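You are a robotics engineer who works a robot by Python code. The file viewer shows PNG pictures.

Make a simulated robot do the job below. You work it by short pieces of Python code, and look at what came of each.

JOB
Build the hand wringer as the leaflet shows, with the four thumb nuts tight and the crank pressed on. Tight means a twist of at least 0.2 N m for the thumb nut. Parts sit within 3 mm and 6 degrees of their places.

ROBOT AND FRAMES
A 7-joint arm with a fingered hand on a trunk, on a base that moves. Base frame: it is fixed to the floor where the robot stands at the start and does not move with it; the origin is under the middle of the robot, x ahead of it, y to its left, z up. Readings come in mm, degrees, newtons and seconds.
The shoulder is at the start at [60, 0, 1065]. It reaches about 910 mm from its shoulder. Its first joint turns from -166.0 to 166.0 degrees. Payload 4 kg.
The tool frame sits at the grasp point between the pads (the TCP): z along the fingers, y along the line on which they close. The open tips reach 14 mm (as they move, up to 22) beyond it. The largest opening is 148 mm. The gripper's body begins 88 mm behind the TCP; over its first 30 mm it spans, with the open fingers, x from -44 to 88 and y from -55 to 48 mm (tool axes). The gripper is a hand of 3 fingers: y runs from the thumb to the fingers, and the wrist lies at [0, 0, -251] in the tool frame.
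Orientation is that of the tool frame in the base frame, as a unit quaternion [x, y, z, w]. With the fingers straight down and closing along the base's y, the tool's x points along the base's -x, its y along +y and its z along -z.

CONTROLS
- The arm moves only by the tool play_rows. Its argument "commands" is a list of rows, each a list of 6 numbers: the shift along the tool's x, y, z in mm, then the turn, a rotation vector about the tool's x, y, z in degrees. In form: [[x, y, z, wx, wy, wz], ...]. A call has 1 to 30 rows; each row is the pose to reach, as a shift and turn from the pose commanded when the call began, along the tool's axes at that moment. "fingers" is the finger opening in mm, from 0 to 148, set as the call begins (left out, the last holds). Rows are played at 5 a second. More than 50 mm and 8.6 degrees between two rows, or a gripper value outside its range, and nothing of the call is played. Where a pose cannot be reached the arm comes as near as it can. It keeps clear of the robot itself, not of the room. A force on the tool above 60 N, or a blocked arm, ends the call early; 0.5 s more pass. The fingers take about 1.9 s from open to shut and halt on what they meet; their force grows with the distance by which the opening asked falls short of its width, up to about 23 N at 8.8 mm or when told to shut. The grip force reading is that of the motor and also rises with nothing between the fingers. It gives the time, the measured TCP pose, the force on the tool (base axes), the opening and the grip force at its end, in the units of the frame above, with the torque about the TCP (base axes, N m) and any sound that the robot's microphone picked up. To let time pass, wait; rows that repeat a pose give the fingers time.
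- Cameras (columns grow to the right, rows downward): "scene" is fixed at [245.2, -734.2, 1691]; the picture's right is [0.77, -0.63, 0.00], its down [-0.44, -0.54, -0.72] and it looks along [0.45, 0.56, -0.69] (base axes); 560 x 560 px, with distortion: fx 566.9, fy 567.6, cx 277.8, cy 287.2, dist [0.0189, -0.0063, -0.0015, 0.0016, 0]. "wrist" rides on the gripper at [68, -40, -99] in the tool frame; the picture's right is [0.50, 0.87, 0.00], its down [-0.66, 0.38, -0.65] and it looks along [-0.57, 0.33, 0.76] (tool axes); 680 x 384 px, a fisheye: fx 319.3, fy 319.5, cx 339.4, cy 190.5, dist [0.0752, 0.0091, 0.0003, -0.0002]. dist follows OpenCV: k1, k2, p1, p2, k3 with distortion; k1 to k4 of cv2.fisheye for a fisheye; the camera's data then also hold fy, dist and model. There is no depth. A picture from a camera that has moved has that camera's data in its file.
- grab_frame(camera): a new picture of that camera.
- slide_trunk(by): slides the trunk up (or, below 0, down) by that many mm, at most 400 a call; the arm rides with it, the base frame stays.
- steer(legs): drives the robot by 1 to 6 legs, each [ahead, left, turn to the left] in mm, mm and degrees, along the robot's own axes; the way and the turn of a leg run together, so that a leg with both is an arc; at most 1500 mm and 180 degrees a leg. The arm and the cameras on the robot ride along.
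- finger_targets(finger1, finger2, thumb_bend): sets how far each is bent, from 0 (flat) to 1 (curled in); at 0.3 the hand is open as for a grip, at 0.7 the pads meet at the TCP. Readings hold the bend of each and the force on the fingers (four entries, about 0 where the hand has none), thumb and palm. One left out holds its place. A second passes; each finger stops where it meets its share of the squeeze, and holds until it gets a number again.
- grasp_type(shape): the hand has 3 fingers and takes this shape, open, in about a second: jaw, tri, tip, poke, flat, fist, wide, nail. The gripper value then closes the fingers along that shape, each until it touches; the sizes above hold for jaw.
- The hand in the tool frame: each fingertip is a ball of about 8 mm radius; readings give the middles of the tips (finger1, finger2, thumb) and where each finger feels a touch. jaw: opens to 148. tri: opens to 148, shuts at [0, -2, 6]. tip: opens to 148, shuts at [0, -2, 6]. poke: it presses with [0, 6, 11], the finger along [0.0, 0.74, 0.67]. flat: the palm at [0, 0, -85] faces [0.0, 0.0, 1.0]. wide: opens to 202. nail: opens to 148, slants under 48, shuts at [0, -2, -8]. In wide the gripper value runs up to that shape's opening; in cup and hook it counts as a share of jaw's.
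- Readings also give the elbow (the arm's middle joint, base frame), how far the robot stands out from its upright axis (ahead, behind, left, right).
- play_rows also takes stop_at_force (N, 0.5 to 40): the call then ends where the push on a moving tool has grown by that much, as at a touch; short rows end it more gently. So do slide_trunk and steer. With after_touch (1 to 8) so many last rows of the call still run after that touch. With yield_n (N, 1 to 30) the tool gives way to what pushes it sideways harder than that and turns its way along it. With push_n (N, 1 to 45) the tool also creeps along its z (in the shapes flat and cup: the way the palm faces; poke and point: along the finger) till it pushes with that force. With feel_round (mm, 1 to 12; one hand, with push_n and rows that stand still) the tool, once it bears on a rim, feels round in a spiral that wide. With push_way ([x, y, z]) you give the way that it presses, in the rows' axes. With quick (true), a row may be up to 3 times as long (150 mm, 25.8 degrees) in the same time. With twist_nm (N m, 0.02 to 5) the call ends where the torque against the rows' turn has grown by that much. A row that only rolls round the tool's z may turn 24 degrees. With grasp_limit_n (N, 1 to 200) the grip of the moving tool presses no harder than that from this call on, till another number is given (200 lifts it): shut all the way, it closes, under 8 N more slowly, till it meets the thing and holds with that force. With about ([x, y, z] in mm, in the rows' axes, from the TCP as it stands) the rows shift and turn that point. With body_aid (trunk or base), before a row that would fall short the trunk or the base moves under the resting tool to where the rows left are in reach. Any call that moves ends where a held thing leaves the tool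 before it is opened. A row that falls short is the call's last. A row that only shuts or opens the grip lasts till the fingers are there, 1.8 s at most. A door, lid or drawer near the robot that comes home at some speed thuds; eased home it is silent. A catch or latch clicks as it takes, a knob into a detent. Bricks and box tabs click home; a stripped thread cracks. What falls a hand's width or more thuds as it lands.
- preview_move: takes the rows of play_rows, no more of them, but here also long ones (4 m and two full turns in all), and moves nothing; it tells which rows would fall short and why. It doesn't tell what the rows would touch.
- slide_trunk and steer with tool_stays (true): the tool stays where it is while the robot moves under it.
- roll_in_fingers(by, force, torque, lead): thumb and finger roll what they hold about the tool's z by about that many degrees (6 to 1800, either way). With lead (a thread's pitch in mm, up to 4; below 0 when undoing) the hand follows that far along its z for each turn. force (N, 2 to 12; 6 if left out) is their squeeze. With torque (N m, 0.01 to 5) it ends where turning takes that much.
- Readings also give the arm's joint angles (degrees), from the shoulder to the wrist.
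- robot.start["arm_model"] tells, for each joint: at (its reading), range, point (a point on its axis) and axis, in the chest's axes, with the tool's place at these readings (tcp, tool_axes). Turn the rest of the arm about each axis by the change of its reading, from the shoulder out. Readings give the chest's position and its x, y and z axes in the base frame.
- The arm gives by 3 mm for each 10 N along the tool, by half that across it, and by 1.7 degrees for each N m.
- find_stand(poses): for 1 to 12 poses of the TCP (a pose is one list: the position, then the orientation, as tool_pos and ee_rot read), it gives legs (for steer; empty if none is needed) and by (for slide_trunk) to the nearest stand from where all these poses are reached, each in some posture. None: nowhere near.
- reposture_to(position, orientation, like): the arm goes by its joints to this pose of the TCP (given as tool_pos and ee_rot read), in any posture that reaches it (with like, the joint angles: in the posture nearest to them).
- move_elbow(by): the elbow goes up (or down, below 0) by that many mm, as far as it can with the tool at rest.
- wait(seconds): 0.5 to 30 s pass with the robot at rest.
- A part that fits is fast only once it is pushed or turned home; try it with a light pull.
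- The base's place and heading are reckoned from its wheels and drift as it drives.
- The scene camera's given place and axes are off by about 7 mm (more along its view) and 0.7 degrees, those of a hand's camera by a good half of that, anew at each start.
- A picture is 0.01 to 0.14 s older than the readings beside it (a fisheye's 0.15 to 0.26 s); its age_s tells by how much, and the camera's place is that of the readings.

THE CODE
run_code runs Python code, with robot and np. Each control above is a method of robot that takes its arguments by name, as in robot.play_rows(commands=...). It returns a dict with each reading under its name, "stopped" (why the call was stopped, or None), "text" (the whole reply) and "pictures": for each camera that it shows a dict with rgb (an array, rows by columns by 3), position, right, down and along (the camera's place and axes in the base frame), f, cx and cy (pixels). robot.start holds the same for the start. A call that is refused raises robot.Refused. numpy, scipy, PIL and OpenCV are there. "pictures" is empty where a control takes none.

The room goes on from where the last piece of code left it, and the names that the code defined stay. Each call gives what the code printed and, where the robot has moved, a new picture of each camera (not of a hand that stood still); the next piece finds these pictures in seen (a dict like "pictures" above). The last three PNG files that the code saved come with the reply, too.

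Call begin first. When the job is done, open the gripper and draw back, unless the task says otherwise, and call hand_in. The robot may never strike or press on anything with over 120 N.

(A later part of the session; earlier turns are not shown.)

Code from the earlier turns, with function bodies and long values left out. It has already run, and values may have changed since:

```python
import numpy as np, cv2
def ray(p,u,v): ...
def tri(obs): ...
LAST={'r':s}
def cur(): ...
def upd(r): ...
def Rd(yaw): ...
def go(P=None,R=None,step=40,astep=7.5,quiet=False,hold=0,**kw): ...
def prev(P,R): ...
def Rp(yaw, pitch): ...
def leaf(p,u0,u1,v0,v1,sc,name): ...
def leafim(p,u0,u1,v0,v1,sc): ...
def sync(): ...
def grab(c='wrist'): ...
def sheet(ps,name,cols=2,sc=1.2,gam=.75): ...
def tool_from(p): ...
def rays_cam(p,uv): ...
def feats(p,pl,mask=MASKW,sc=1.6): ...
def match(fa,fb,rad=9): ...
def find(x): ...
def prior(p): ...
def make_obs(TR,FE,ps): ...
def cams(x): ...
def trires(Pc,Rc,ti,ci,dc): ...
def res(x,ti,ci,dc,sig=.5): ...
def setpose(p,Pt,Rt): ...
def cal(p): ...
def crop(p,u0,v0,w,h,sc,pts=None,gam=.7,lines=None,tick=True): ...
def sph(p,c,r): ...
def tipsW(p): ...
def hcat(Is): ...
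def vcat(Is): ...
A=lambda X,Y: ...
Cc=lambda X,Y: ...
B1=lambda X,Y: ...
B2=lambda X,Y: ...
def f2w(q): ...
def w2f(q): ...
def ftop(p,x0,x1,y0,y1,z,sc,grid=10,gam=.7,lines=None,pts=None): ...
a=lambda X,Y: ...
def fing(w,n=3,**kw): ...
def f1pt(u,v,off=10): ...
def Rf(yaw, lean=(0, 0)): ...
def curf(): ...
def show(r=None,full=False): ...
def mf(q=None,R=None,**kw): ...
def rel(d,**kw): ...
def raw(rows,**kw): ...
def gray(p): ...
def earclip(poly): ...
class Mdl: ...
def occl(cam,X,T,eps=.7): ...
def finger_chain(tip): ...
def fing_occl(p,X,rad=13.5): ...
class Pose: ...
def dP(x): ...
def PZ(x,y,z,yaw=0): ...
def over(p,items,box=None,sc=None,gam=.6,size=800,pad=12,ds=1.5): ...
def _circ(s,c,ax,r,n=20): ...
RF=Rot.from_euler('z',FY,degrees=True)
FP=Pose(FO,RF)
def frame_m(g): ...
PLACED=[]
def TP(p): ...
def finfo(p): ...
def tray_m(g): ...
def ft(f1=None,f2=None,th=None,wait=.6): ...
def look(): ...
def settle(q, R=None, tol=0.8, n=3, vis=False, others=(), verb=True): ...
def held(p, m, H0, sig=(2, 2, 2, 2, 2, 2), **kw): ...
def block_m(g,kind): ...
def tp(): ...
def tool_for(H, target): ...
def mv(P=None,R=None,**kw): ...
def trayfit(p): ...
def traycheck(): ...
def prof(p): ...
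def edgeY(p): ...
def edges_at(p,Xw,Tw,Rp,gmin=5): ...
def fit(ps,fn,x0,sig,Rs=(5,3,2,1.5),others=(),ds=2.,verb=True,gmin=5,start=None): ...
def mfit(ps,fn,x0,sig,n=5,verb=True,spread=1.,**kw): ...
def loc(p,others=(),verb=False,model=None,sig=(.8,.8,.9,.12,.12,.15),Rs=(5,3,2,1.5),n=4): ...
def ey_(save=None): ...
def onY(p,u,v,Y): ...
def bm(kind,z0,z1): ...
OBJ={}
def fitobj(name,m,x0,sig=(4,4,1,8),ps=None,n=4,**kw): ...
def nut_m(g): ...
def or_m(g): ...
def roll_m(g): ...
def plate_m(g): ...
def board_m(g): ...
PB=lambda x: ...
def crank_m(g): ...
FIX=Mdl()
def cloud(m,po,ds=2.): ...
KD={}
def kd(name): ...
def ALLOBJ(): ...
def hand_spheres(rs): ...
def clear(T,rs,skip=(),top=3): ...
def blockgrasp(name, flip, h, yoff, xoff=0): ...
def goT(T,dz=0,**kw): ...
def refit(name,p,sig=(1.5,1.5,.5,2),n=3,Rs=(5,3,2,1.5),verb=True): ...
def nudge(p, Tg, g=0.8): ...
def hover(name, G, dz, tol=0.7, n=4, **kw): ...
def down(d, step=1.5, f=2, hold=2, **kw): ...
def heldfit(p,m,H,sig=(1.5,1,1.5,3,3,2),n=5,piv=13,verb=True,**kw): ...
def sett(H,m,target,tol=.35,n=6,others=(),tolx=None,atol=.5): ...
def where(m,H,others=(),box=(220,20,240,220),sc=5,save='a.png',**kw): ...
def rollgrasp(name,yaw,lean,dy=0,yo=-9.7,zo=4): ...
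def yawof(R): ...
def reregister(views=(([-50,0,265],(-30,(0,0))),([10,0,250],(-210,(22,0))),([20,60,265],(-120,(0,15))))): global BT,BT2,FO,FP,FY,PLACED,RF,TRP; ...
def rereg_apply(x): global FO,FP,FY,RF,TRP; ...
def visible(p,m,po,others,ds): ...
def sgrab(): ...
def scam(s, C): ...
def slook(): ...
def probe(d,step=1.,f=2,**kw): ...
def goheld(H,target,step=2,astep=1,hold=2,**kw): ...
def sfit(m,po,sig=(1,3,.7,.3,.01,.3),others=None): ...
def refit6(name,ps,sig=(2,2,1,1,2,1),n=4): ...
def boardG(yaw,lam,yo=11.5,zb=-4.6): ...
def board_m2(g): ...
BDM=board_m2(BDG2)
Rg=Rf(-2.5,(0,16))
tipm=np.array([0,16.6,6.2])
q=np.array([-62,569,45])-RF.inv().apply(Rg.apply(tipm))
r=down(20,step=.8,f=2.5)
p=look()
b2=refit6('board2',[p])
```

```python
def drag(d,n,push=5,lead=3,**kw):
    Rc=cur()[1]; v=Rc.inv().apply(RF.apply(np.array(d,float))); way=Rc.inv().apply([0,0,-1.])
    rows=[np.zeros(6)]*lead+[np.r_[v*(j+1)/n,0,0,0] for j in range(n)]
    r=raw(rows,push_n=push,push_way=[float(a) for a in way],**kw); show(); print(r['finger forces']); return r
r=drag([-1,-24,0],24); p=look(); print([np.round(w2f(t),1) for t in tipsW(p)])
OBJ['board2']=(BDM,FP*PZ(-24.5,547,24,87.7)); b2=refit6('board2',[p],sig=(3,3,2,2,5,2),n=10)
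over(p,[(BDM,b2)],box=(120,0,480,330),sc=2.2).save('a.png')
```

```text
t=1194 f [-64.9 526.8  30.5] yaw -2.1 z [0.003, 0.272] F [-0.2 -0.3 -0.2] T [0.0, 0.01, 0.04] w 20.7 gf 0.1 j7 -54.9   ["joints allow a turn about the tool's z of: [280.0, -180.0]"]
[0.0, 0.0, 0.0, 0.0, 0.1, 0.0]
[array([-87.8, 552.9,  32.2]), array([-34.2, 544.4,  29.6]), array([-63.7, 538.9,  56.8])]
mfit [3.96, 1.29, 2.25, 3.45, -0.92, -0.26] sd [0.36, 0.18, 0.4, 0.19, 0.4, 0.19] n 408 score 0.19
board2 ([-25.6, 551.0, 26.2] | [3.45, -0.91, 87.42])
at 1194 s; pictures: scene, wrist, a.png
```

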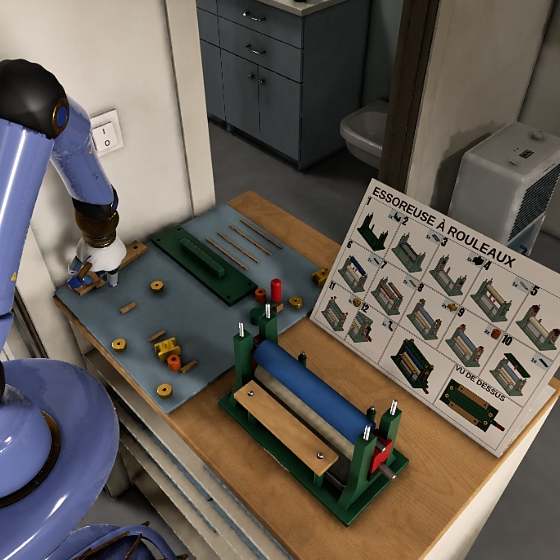

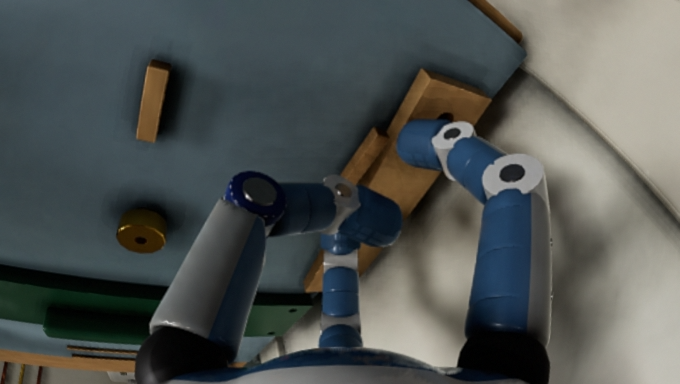

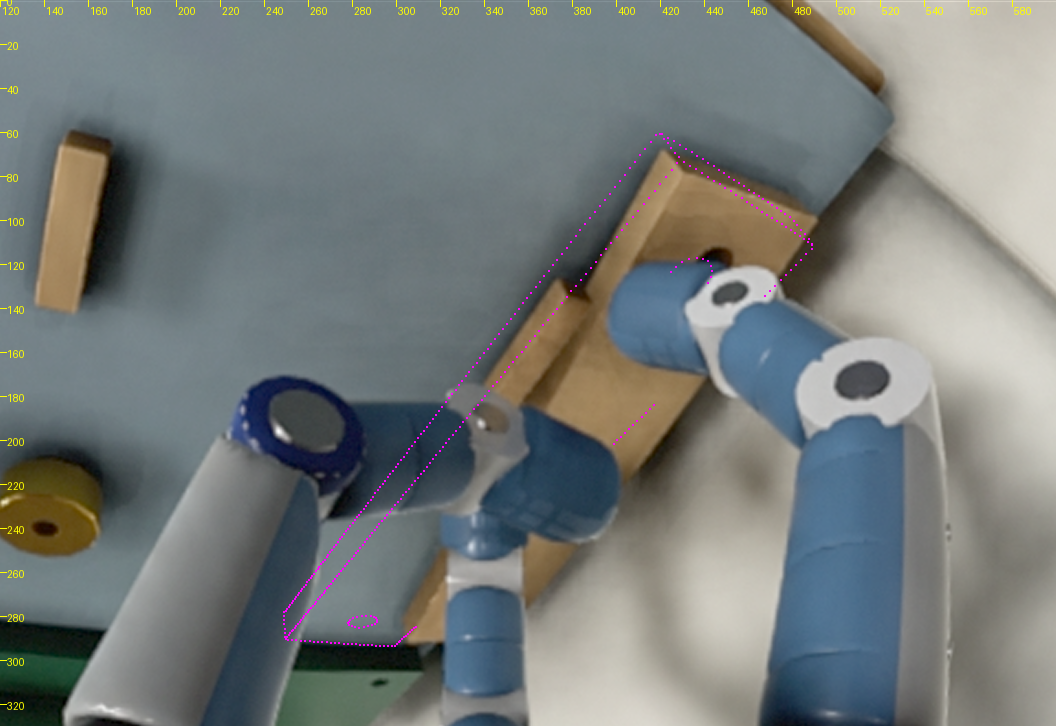

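```python
r=upd(robot.wait(seconds=.5)); print(r['fingertips'],r['bend'],r['finger forces'])
probe([0,-8,25],f=4); ft(.56,.56,.5,wait=.5)
ps=[]
for q,R_ in (([-40,490,120],Rf(20,(0,10))),([-30,510,140],Rf(70,(0,5)))):
    mf(q,R_,hold=3,quiet=True); ps.append(look())
OBJ['board2']=(BDM,FP*PZ(-23,574,17.5,87.7)); b2=refit6('board2',ps,sig=(3,3,2,2,5,2),n=10)
vcat([over(p,[(BDM,b2)],size=1000,pad=40) for p in ps]).save('a.png')
```

```text
[[29.0, 16.7, 5.4], [-29.6, 16.6, 6.1], [0.3, 17.0, -17.8]] [0.56, 0.56, 0.91] [0.0, 0.0, 0.1, 0.1, 0.0, 0.1]
t=1200 f [-64.8 519.2  56.5] yaw -2.1 z [0.003, 0.272] F [ 0.3 -0.4 -0.4] T [0.0, -0.03, 0.0] w 25.9 gf 0.0 j7 -55.6   ["joints allow a turn about the tool's z of: [280.0, -180.0]"]
tips [[29.0, 16.7, 5.4], [-29.6, 16.6, 6.1], [-0.5, -44.0, 5.4]] ff [0.0, 0.0, 0.0, 0.1, 0.0, 0.0] None 
mfit [1.77, -0.57, 0.84, 1.14, 2.04, 3.24] sd [0.44, 0.17, 0.59, 0.37, 0.39, 0.29] n 708 score 0.22
board2 ([-22.4, 575.7, 18.3] | [1.19, 2.01, 90.96])
at 1206 s; pictures: scene, wrist, a.png
```

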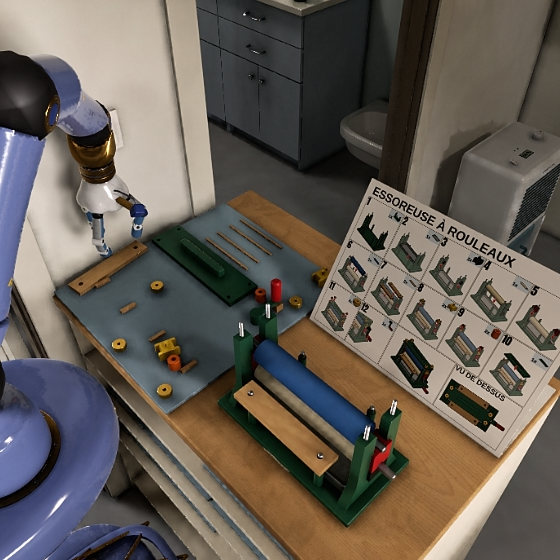

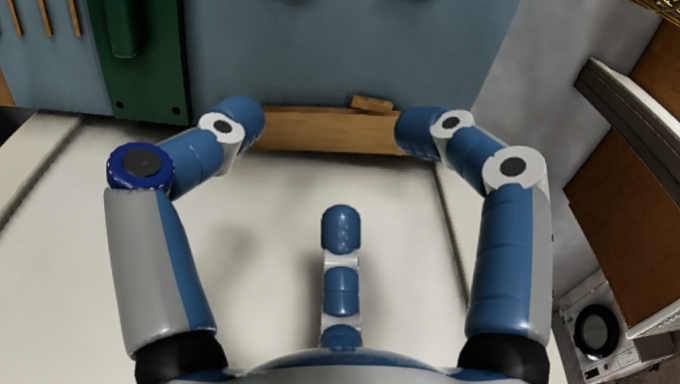

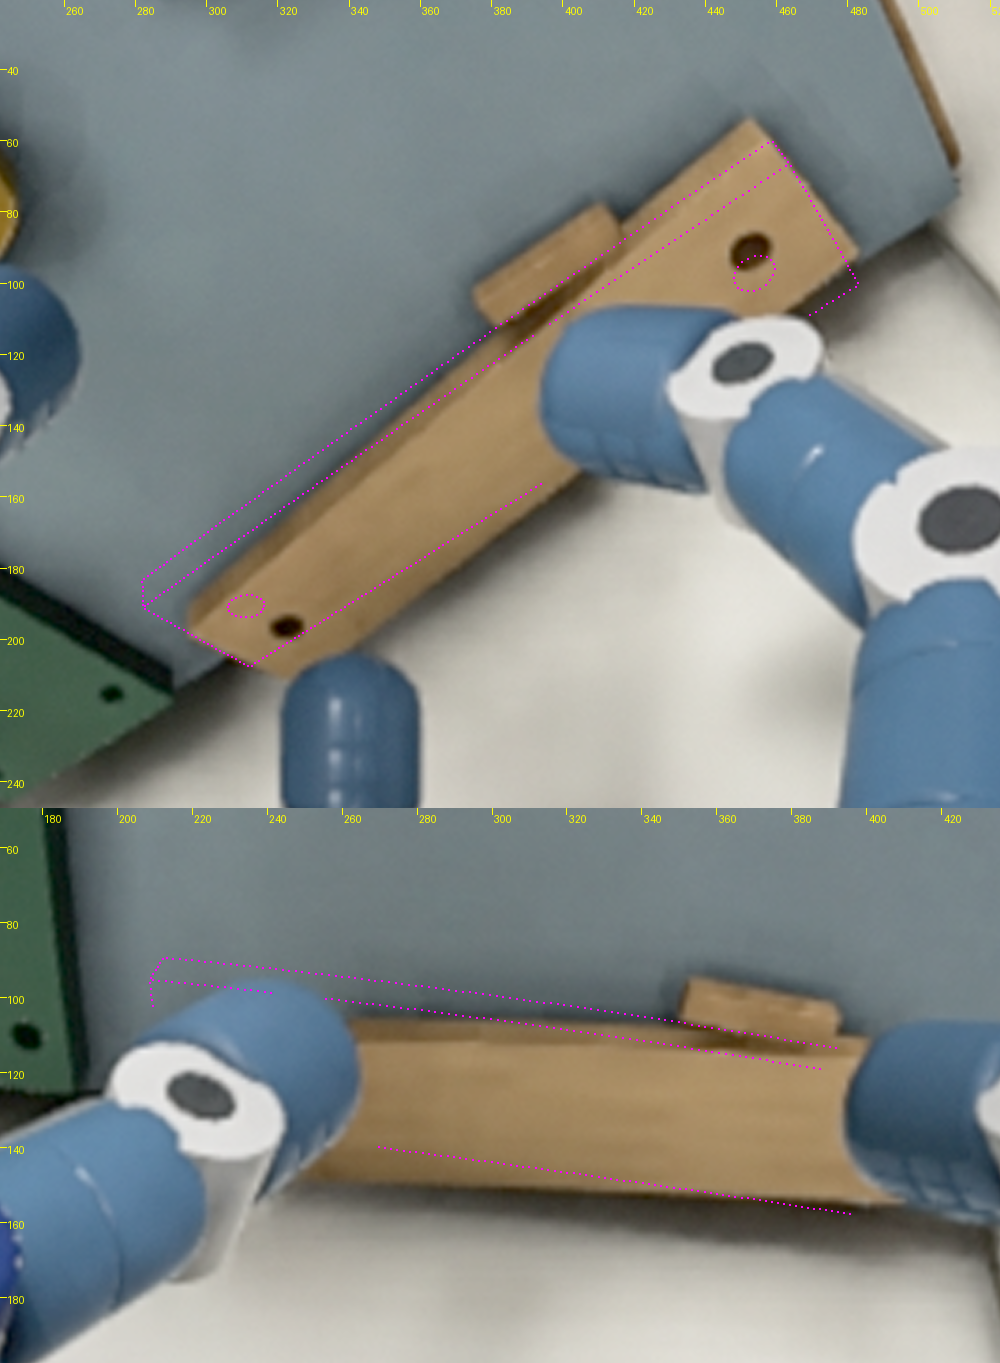

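```python
ft(.3,.3,.3,wait=0)
for q,R_ in (([-60,470,150],Rf(60,(0,10))),([20,470,150],Rf(60,(0,10))),([-120,480,150],Rf(0,(0,5)))):
    mf(q,R_,hold=3,quiet=True); ps.append(look())
OBJ['board2']=(BDM,FP*PZ(-23,582,17.5,97)); b2=refit6('board2',ps,sig=(3,3,1,1,2,2),n=10); OBJ['board2']=(BDM,b2)
hcat([ftop(p,-170,130,520,640,8,3.5,grid=10) for p in ps[2:]]).save('a.png')
sheet(ps[2:],'b.png')
```

```text
tips [[61.3, 34.8, 7.2], [-64.0, 35.7, 8.0], [-0.1, -69.9, 7.7]] ff [0.0, 0.0, 0.0, 0.0, 0.1, 0.0] None 
mfit [-1.94, 1.79, 0.13, -0.19, 0.12, 0.44] sd [0.09, 0.05, 0.11, 0.07, 0.13, 0.06] n 2089 score 0.59
board2 ([-24.5, 579.9, 17.6] | [-0.19, 0.12, 97.44])
at 1212 s; pictures: scene, wrist, a.png, b.png
```

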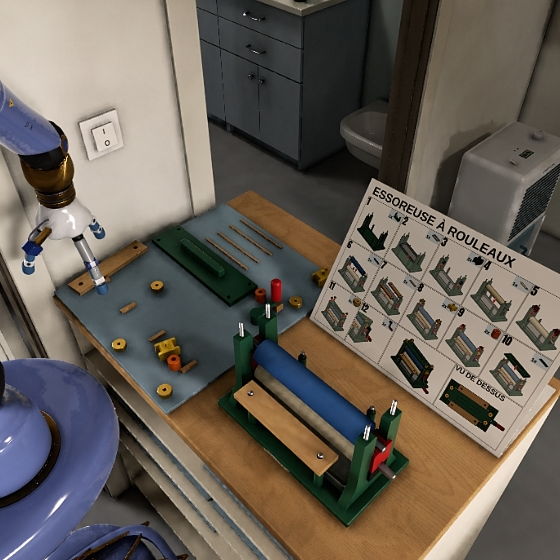

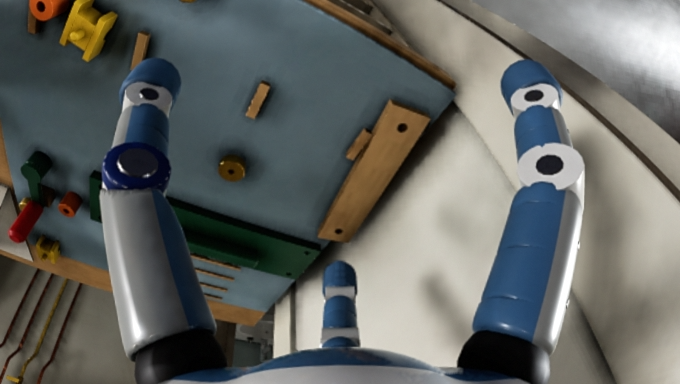

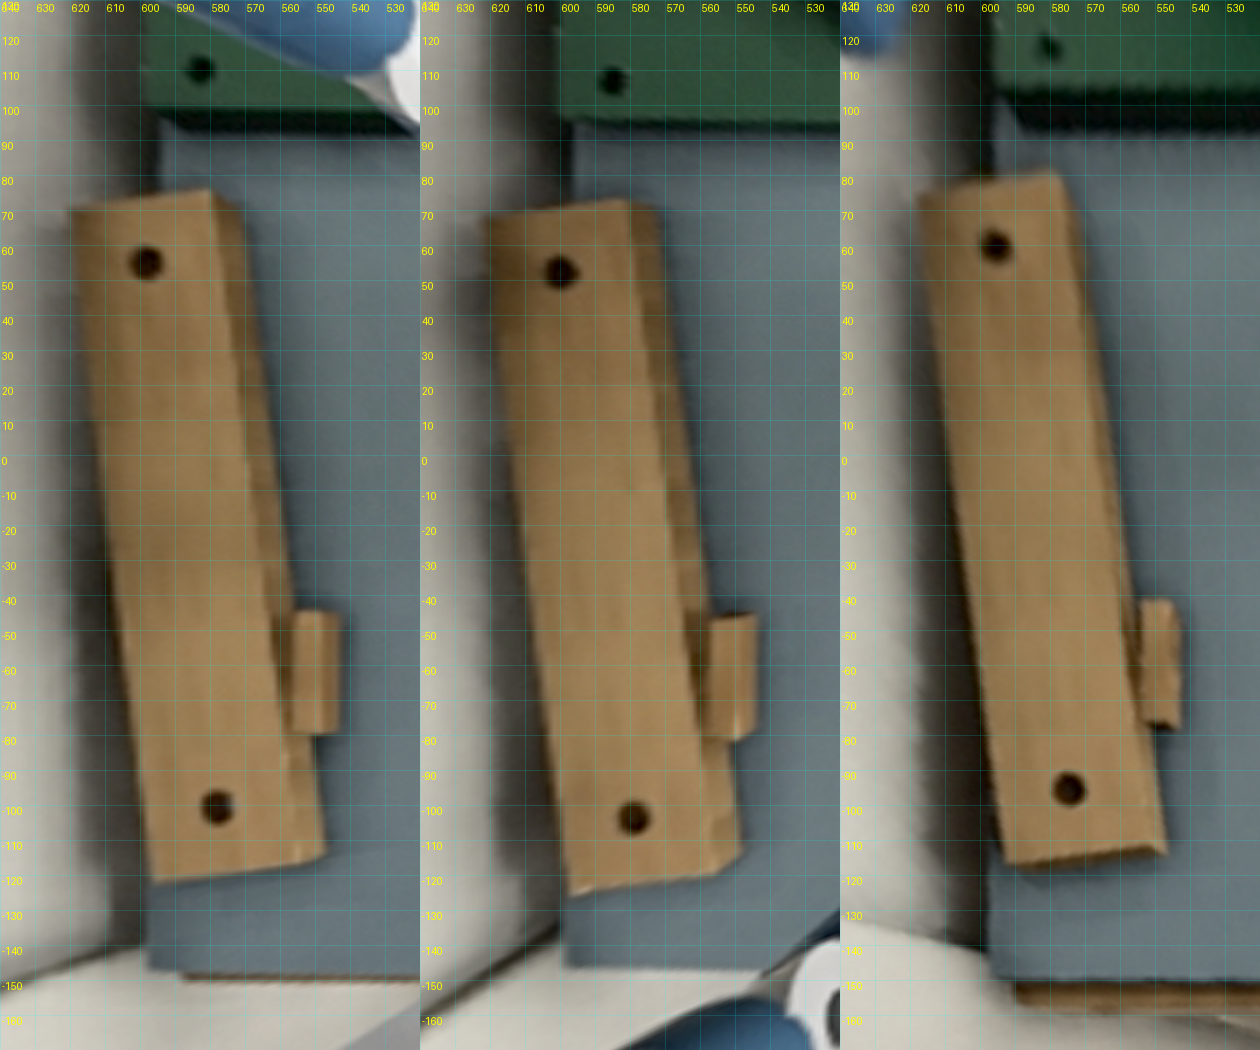

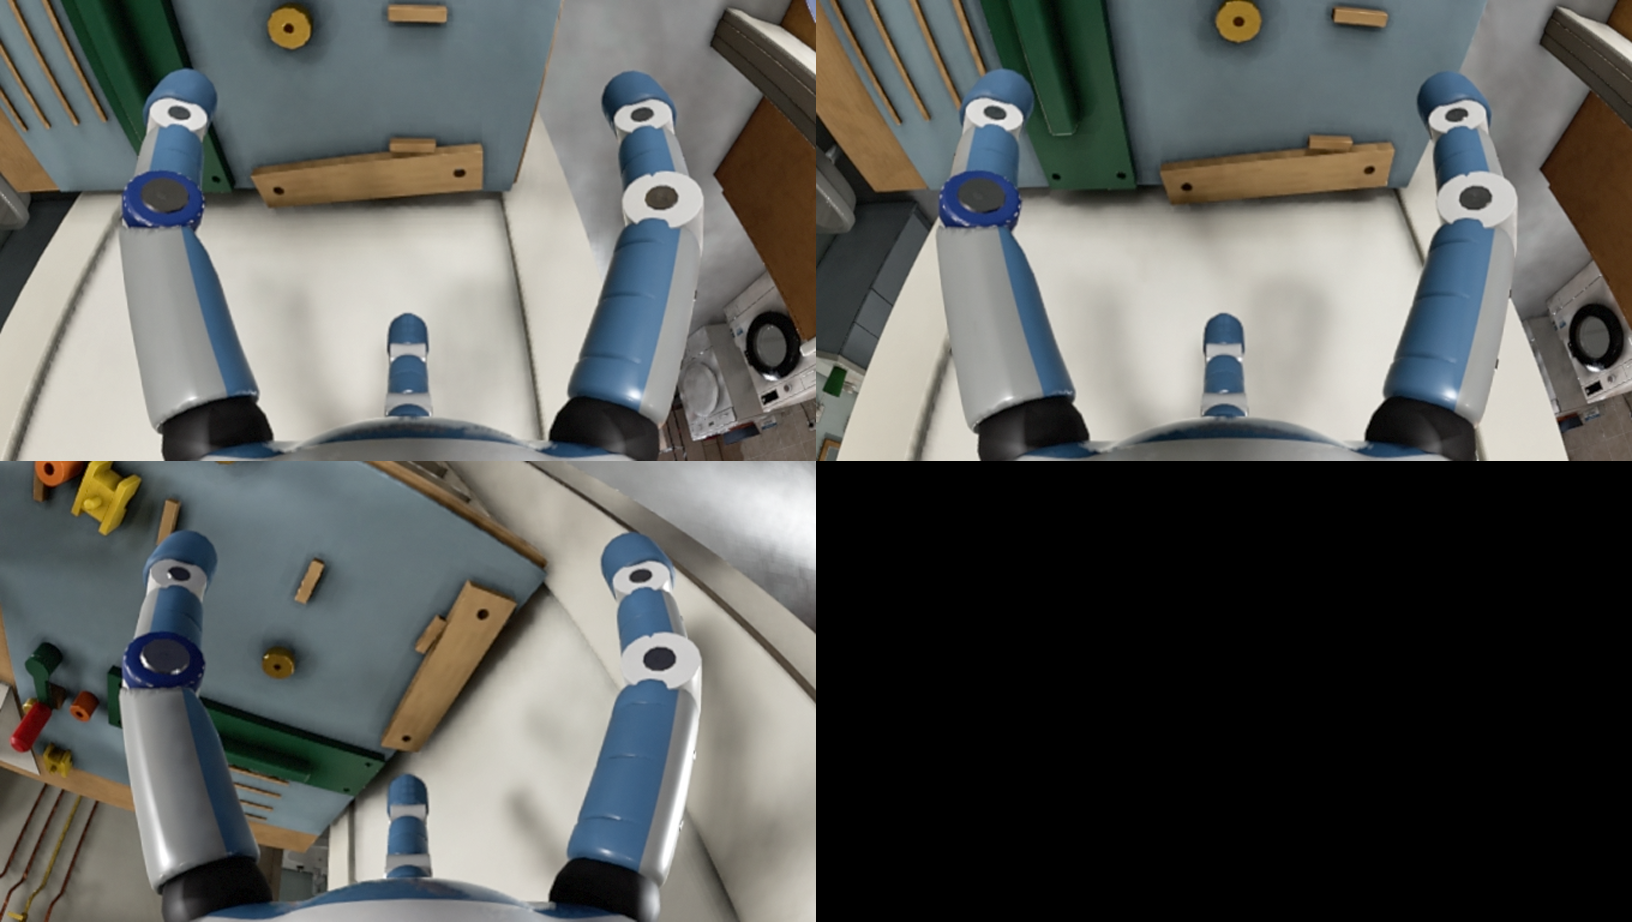

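```python
mf([-30,400,260],Rf(60,(0,35)),hold=3,quiet=True); pw1=look()
mf([90,400,260],Rf(60,(0,35)),hold=3,quiet=True); pw2=look()
s=slook()
hcat([crop(pw1,150,60,380,280,2.2),crop(pw2,150,60,380,280,2.2)]).save('a.png'); crop(s,60,95,80,80,8).save('b.png')
```

```text
at 1216 s; pictures: scene, wrist, a.png, b.png
```

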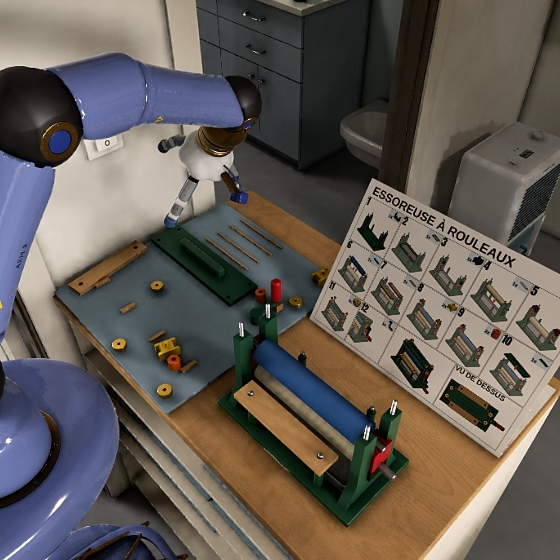

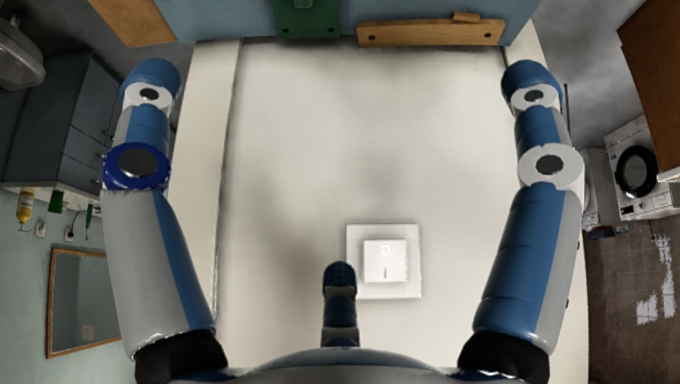

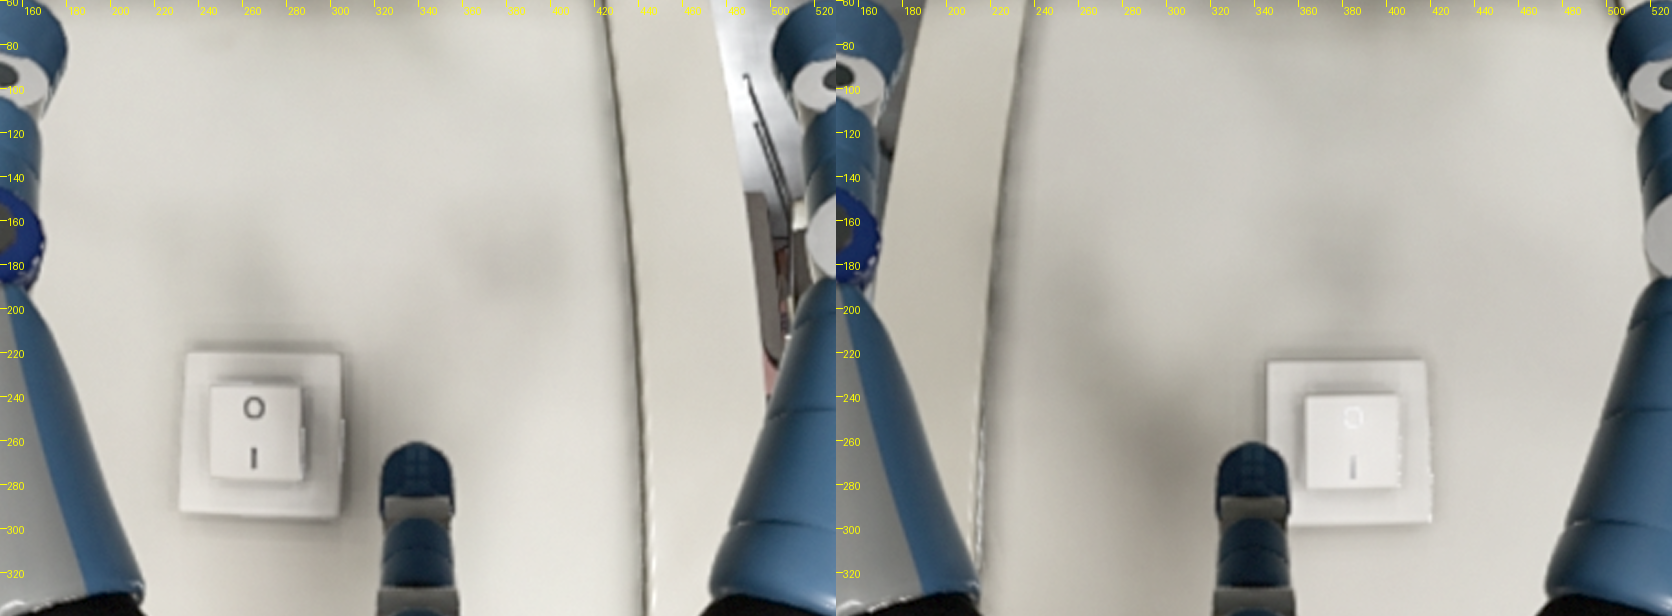

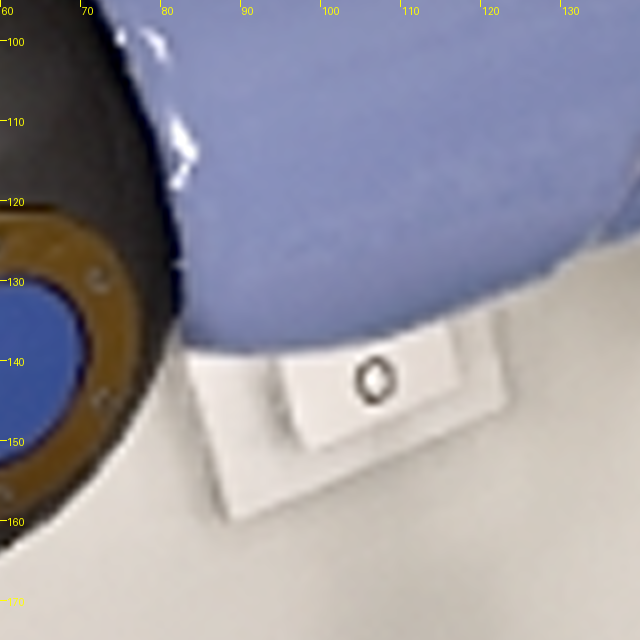

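```python
for nm,ob in (('O',[(pw1,265.3,245.5),(pw2,385,249.5),(s,107,142.5)]),('I',[(pw1,265.3,268),(pw2,385,272.3)]),('plate +X low',[(pw1,235,220),(pw2,346.3,223.7),(s,123.7,145.3)]),('plate -X low',[(pw1,304.5,220.5),(pw2,417.5,223.5),(s,88.7,160)]),('plate -X up',[(pw1,302.5,294.5),(pw2,421,297)])):
    X,e=tri(ob); print(nm,w2f(X),e)
    X,e=tri(ob[:2]); print('   ',w2f(X),e)
# vertical seam on the -X side
def vline(obs):
    A=[];b=[]
    for p,u,v in obs:
        o,d=ray(p,u,v); o=w2f(o); d=RF.inv().apply(d); n=np.array([d[1],-d[0]]); n/=np.linalg.norm(n); A.append(n); b.append(n@o[:2])
    x=np.linalg.lstsq(np.array(A),np.array(b),rcond=None)[0]; return x,np.array(A)@x-b
print(vline([(pw1,429,100),(pw1,437,200),(pw1,441.5,280),(pw2,501.5,47),(pw2,505.5,65),(ps[2],421,167),(ps[2],442,290),(ps[3],485,162),(ps[3],505,217)]))
```

```text
O [ 45.5 591.3 280.1] [0.4 0.5 0.2]
    [ 45.5 591.  280.2] [0.4 0.4]
I [ 45.5 594.1 303.1] [0.6 0.6]
    [ 45.5 594.1 303.1] [0.6 0.6]
plate +X low [ 84.5 604.9 252.1] [0.4 0.1 0.6]
    [ 84.4 605.7 251.9] [0.1 0.1]
plate -X low [  7.1 605.7 251.9] [0.5 0.5 0.2]
    [  7.3 604.5 252.1] [0.4 0.4]
plate -X up [  7.5 598.7 329.5] [0.8 0.8]
    [  7.5 598.7 329.5] [0.8 0.8]
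(array([-141.5,  610.3]), array([-1. , -2.3, -1.6, -0.4, -1.3,  4. ,  1.4,  0.9,  0.1]))
at 1216 s; pictures: none, as the robot has not moved
```

```python
mf([60,380,220],Rf(0),quiet=True); mf([70,400,200],Rf(-90),quiet=True); r=mf([70,430,130],Rf(-180),hold=2)
print(r['joint angles'],r['elbow'])
ft(.88,.05,.35,wait=2.)
p=look(); print([np.round(w2f(t),1) for t in tipsW(p)])
po=refit('plate',p,sig=(2,2,.5,1)); print(FP.inv()*po); OBJ['plate']=(OBJ['plate'][0],po)
V=np.array(FIX.T).reshape(-1,12,3,3) if len(FIX.T)%12==0 else None
for v in V: print(v.reshape(-1,3).min(0),v.reshape(-1,3).max(0))
over(p,[OBJ['plate'],OBJ['board2'],(FIX,FP)],box=(0,0,680,384),sc=2).save('a.png')
```

```text
t=1224 f [ 69.8 428.5 129.1] yaw 180.0 z [0.002, -0.002] F [ 1.1  0.3 -0.3] T [0.0, 0.04, -0.01] w 127.6 gf 0.0 j7 96.7   ['mean force: [0.26, 0.16, -0.27]', "joints allow a turn about the tool's z of: [100.0, -330.0]"]
[-50.3, 38.3, -32.7, 91.8, 23.3, 56.8, 96.7] [366.9, -4.8, 1386.6]
tips [[-13.7, -7.7, -23.3], [-94.6, 55.1, -10.9], [-0.2, -74.8, 6.2]] ff [0.0, 0.1, 0.0, 0.1, 0.0, 0.0] None 
[array([ 56.7, 436.3, 152.5]), array([-24. , 373.3, 140.2]), array([ 70.1, 503.4, 122.8])]
mfit [-0.18, -1.12, -1.85, -0.01] sd [0.07, 0.2, 0.27, 0.04] n 397 score 0.68
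([128.7, 448.1, 18.2] | [0.0, 0.0, -0.76])
[-80. 240.   8.] [-45.  250.   14.5]
[-80. 339.   8.] [-45.  349.   14.5]
[-80. 440.   8.] [-45.  450.   14.5]
[-80. 540.   8.] [-45.  550.   14.5]
[147. 232.   8.] [167. 254.  25.]
[-200.  600.    0.] [330. 610. 520.]
[ -8. 580. 250.] [ 74. 600. 338.]
[182. 370.   8.] [190. 505.  15.]
[222. 370.   8.] [230. 505.  15.]
[252. 370.   8.] [260. 505.  15.]
[292. 370.   8.] [300. 505.  15.]
at 1227 s; pictures: scene, wrist, a.png
```

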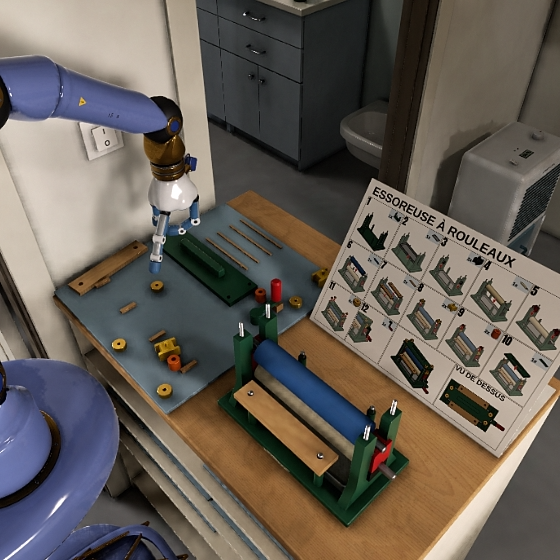

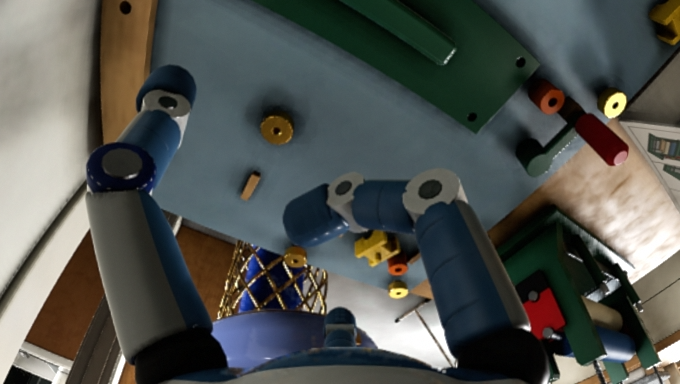

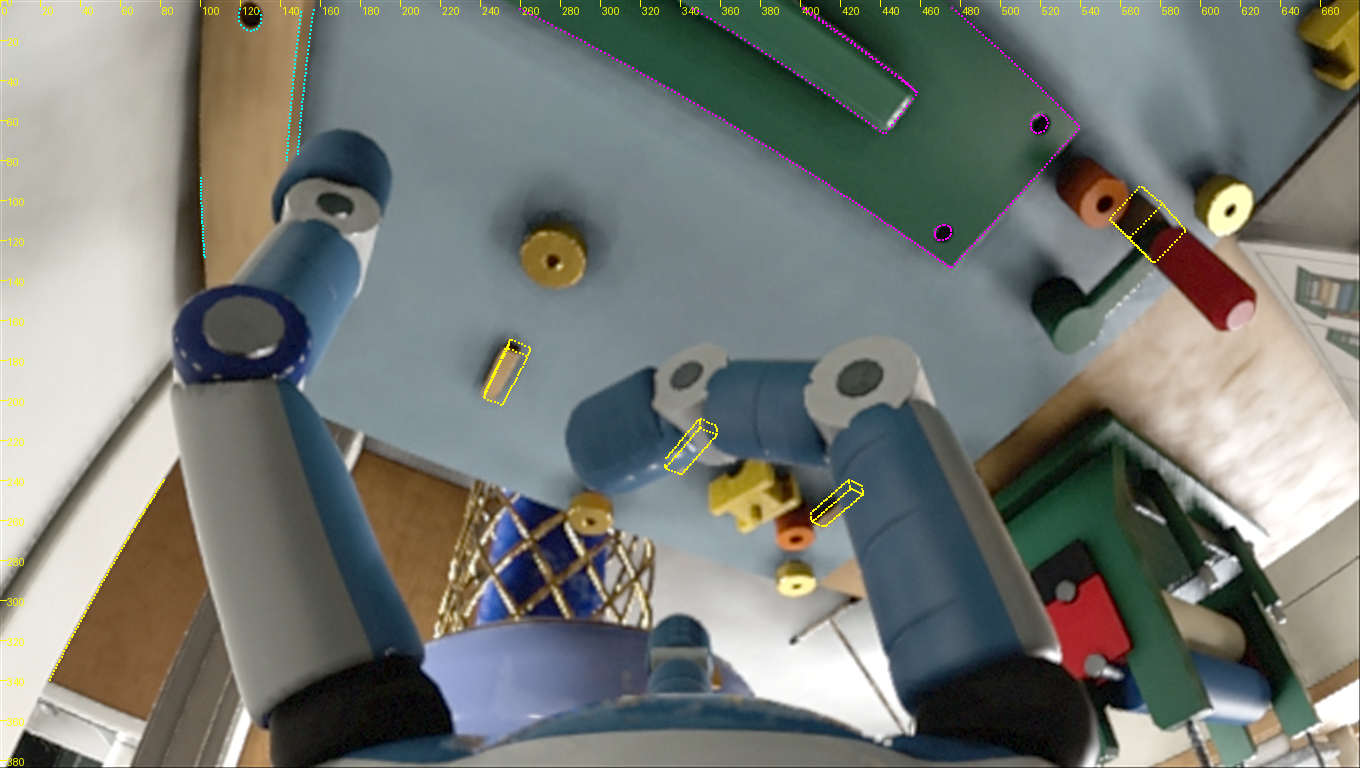

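```python
Rg=Rf(-180); tth=np.array([0,-74.8,6.2])
def tipgo(tip,Rg,tth,**kw): return mf(np.array(tip,float)-RF.inv().apply(Rg.apply(tth)),Rg,**kw)
tipgo([77,540,70],Rg,tth,step=15,quiet=True); tipgo([77,540,30],Rg,tth,step=4,hold=2,stop_at_force=3); p=look(); print(np.round([w2f(t) for t in tipsW(p)],1))
down(w2f(tipsW(p)[2])[2]-18,step=1,f=3); p=look(); print(np.round([w2f(t) for t in tipsW(p)],1))
r=probe([24,0,0],step=.9,f=9); p=look(); print(np.round([w2f(t) for t in tipsW(p)],1),r['finger forces'],r.get('touch'))
over(p,[OBJ['plate'],OBJ['board2'],(FIX,FP)],box=(0,0,680,384),sc=2).save('a.png')
```

```text
t=1232 f [ 79.2 465.5  36. ] yaw 180.0 z [-0.004, 0.002] F [-0.4  0.6 -0.5] T [-0.03, 0.0, 0.01] w 59.6 gf 0.0 j7 97.4   ['mean force: [0.39, -0.05, -0.29]', "joints allow a turn about the tool's z of: [90.0, -330.0]"]
[[ 65.4 472.9  59.7]
 [-15.5 410.1  47.6]
 [ 78.8 540.1  30.3]]
t=1235 f [ 77.8 466.8  24. ] yaw 180.0 z [-0.004, 0.002] F [ 0.4  0.4 -0.4] T [-0.02, 0.0, -0.01] w 59.6 gf 0.0 j7 97.2   ['mean force: [-0.17, -0.03, -0.19]', "joints allow a turn about the tool's z of: [90.0, -330.0]"]
[[ 64.4 474.3  47.3]
 [-16.6 411.5  35.2]
 [ 77.7 541.4  17.8]]
t=1241 f [101.9 465.3  24.6] yaw 180.0 z [-0.004, 0.002] F [-0.   0.9  0. ] T [0.0, -0.03, -0.05] w 75.7 gf 0.0 j7 97.3   ["joints allow a turn about the tool's z of: [90.0, -320.0]"]
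[[ 88.7 473.4  47. ]
 [  7.8 410.6  34.9]
 [102.6 560.5  25.8]] [0.0, 0.0, 0.1, 0.0, 0.0, 0.0] None
at 1241 s; pictures: scene, wrist, a.png
```

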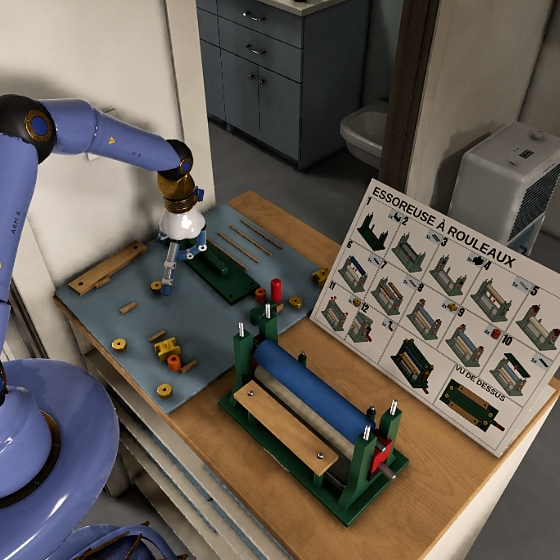

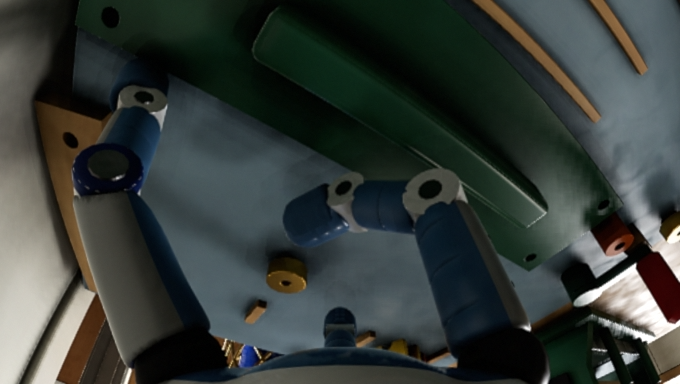

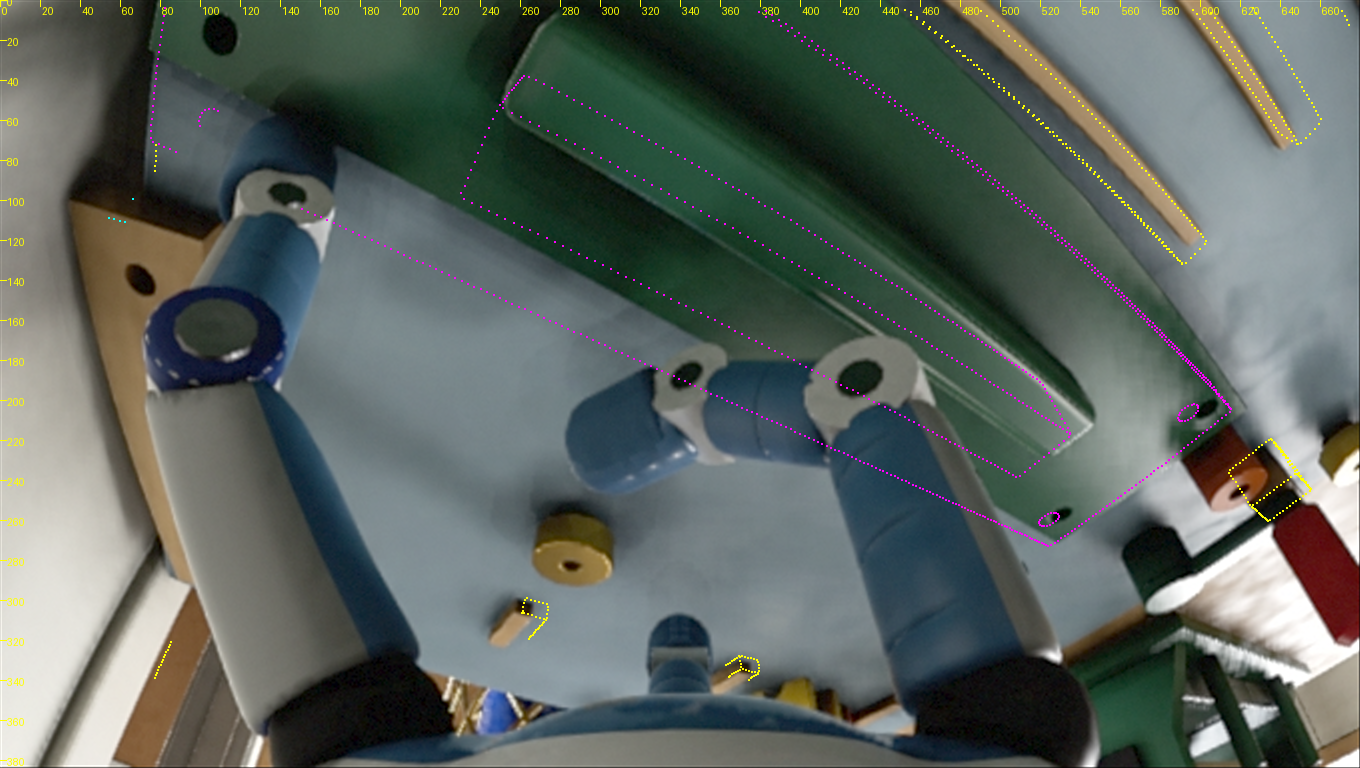

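```python
print(r['fingertips'],r['bend'])
r=upd(robot.wait(seconds=1)); print(r['fingertips'],r['bend'],r['finger forces'])
probe([-4,0,4],f=5); down(-50,step=5,f=None); p=look(); print(LAST['r']['fingertips'])
m,po=OBJ['plate']; OBJ['plate']=(m,FP*PZ(140,448,20,-5)); po=refit('plate',p,sig=(4,3,.5,2),n=8); OBJ['plate']=(m,po); print(FP.inv()*po); KD.clear()
b2=refit('board2',p); print(FP.inv()*b2)
over(p,[OBJ['plate'],(BDM,b2),(FIX,FP)],box=(0,0,680,384),sc=2).save('a.png')
```

```text
[[-13.7, -7.7, -23.3], [-94.6, 55.1, -10.9], [0.3, -94.7, -2.0]] [0.88, 0.05, 0.34]
[[-13.7, -7.7, -23.3], [-94.6, 55.1, -10.9], [-0.3, -86.3, 2.9]] [0.88, 0.05, 0.34] [0.0, 0.0, 0.1, 0.0, 0.2, 0.1]
t=1244 f [ 98.1 465.9  28.1] yaw 180.0 z [-0.006, 0.002] F [-0.5 -0.4  0.4] T [0.01, -0.02, 0.03] w 59.8 gf 0.1 j7 97.4   ["joints allow a turn about the tool's z of: [90.0, -320.0]"]
t=1246 f [ 96.9 465.5  77.9] yaw 180.0 z [-0.006, 0.002] F [0.  0.  0.2] T [0.01, -0.02, -0.01] w 59.8 gf 0.0 j7 98.9   ['mean force: [-0.18, 0.28, 0.26]', "joints allow a turn about the tool's z of: [90.0, -320.0]"]
[[-13.7, -7.7, -23.3], [-94.6, 55.1, -10.9], [-0.6, -76.0, 6.0]]
mfit [1.15, -0.5, 0.41, 0.91] sd [0.04, 0.17, 0.13, 0.02] n 629 score 0.68
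([141.1, 447.4, 20.4] | [0.0, 0.0, -4.09])
mfit [1.25, -0.72, -0.06, 0.3] sd [0.45, 0.26, 0.44, 0.24] n 121 score 0.68
([-24.0, 581.2, 17.6] | [-0.18, 0.12, 97.74])
at 1246 s; pictures: scene, wrist, a.png
```

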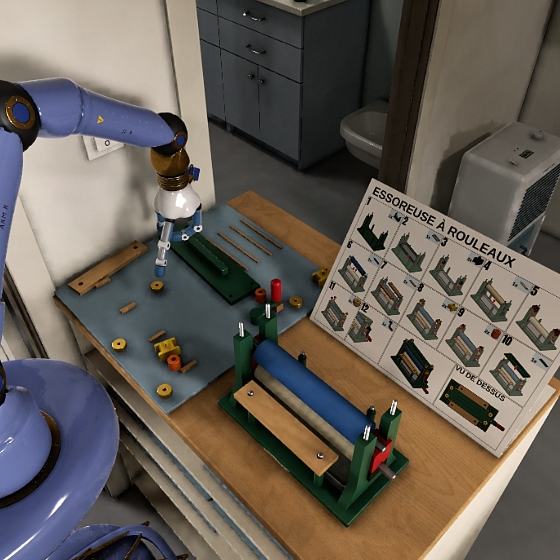

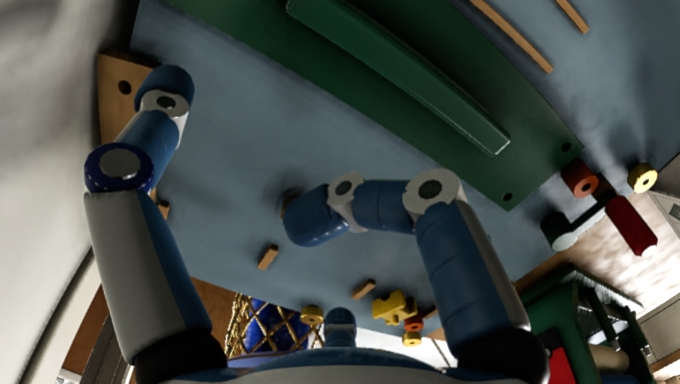

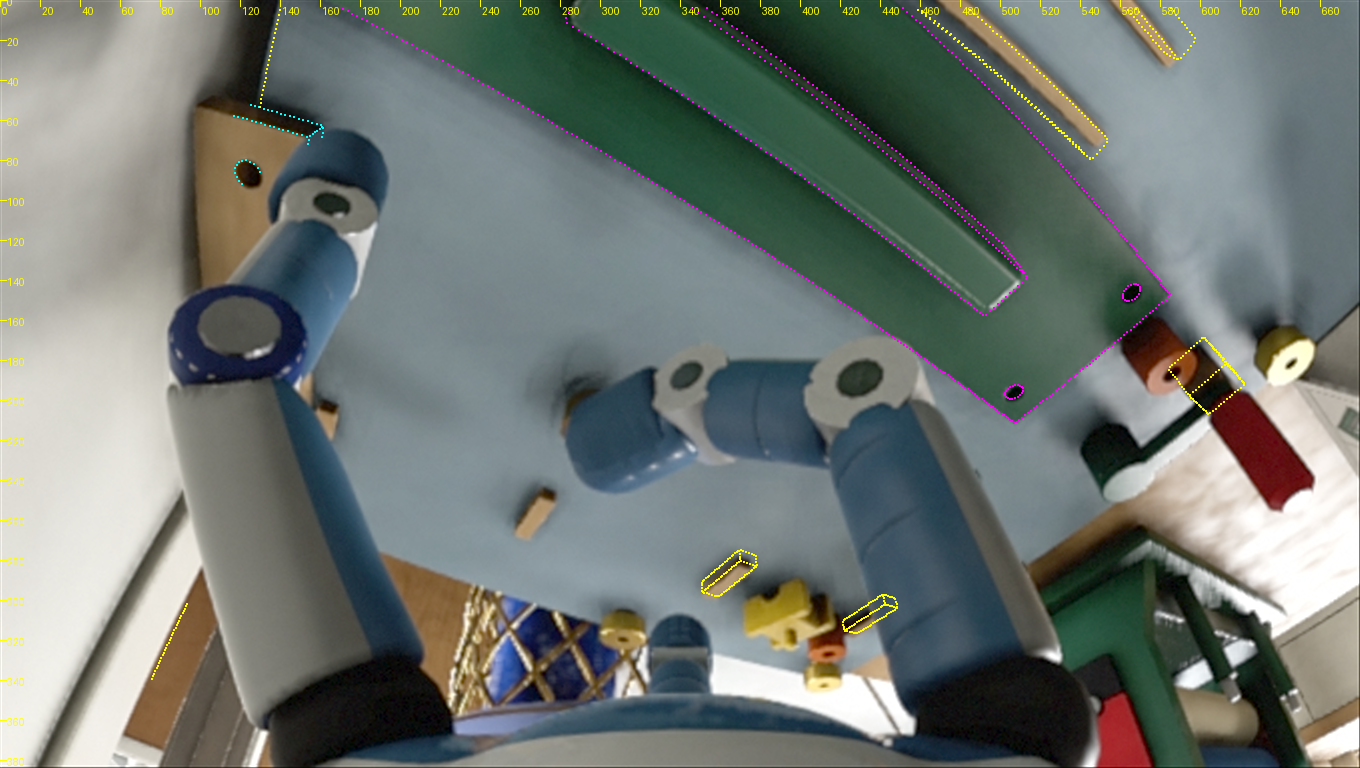

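```python
OBJ['board2']=(BDM,b2)
mf([40,430,170],Rf(-180),quiet=True)
r=upd(robot.grasp_type(shape='poke')); r=upd(robot.wait(seconds=1)); print(r['text'])
s=slook(); crop(s,90,130,140,140,6).save('a.png')
```

```text
clock: 1249.9
tool_pos: [620.1, 61.7, 1032.0]
ee_rot: [0.999, 0.036, 0.003, 0.001]
contact_force: [-0.5, -0.3, -0.9]
mean force: [-0.27, -0.01, -0.2]
wrist_torque: [0.01, 0.02, -0.02]
grip_width: 0.0
grasp_force: 0.1
shape: poke
bend: [0.78, 0.78, 0.91]
finger forces: [0.0, 0.0, 0.1, 0.0, 0.1, 0.1]
fingertips: [[16.1, 10.1, -31.5], [-15.4, 9.1, -33.7], [0.0, 0.4, 5.8]]
joint angles: [-55.1, 30.6, -35.3, 96.6, 19.7, 59.0, 99.6]
elbow: [334.3, -19.3, 1418.8]
trunk travel left (down, up): [-580.0, 10.0]
robot x, y, heading: [147.0, -169.8, 0.2]
stands out: [567.0, 310.0, 309.0, 278.0]
chest position: [145.2, -169.8, 1144.6]
chest axes: [[1.0, 0.0091, -0.0001], [-0.0091, 1.0, -0.0001], [0.0001, 0.0001, 1.0]]
at 1250 s; pictures: scene, wrist, a.png
```

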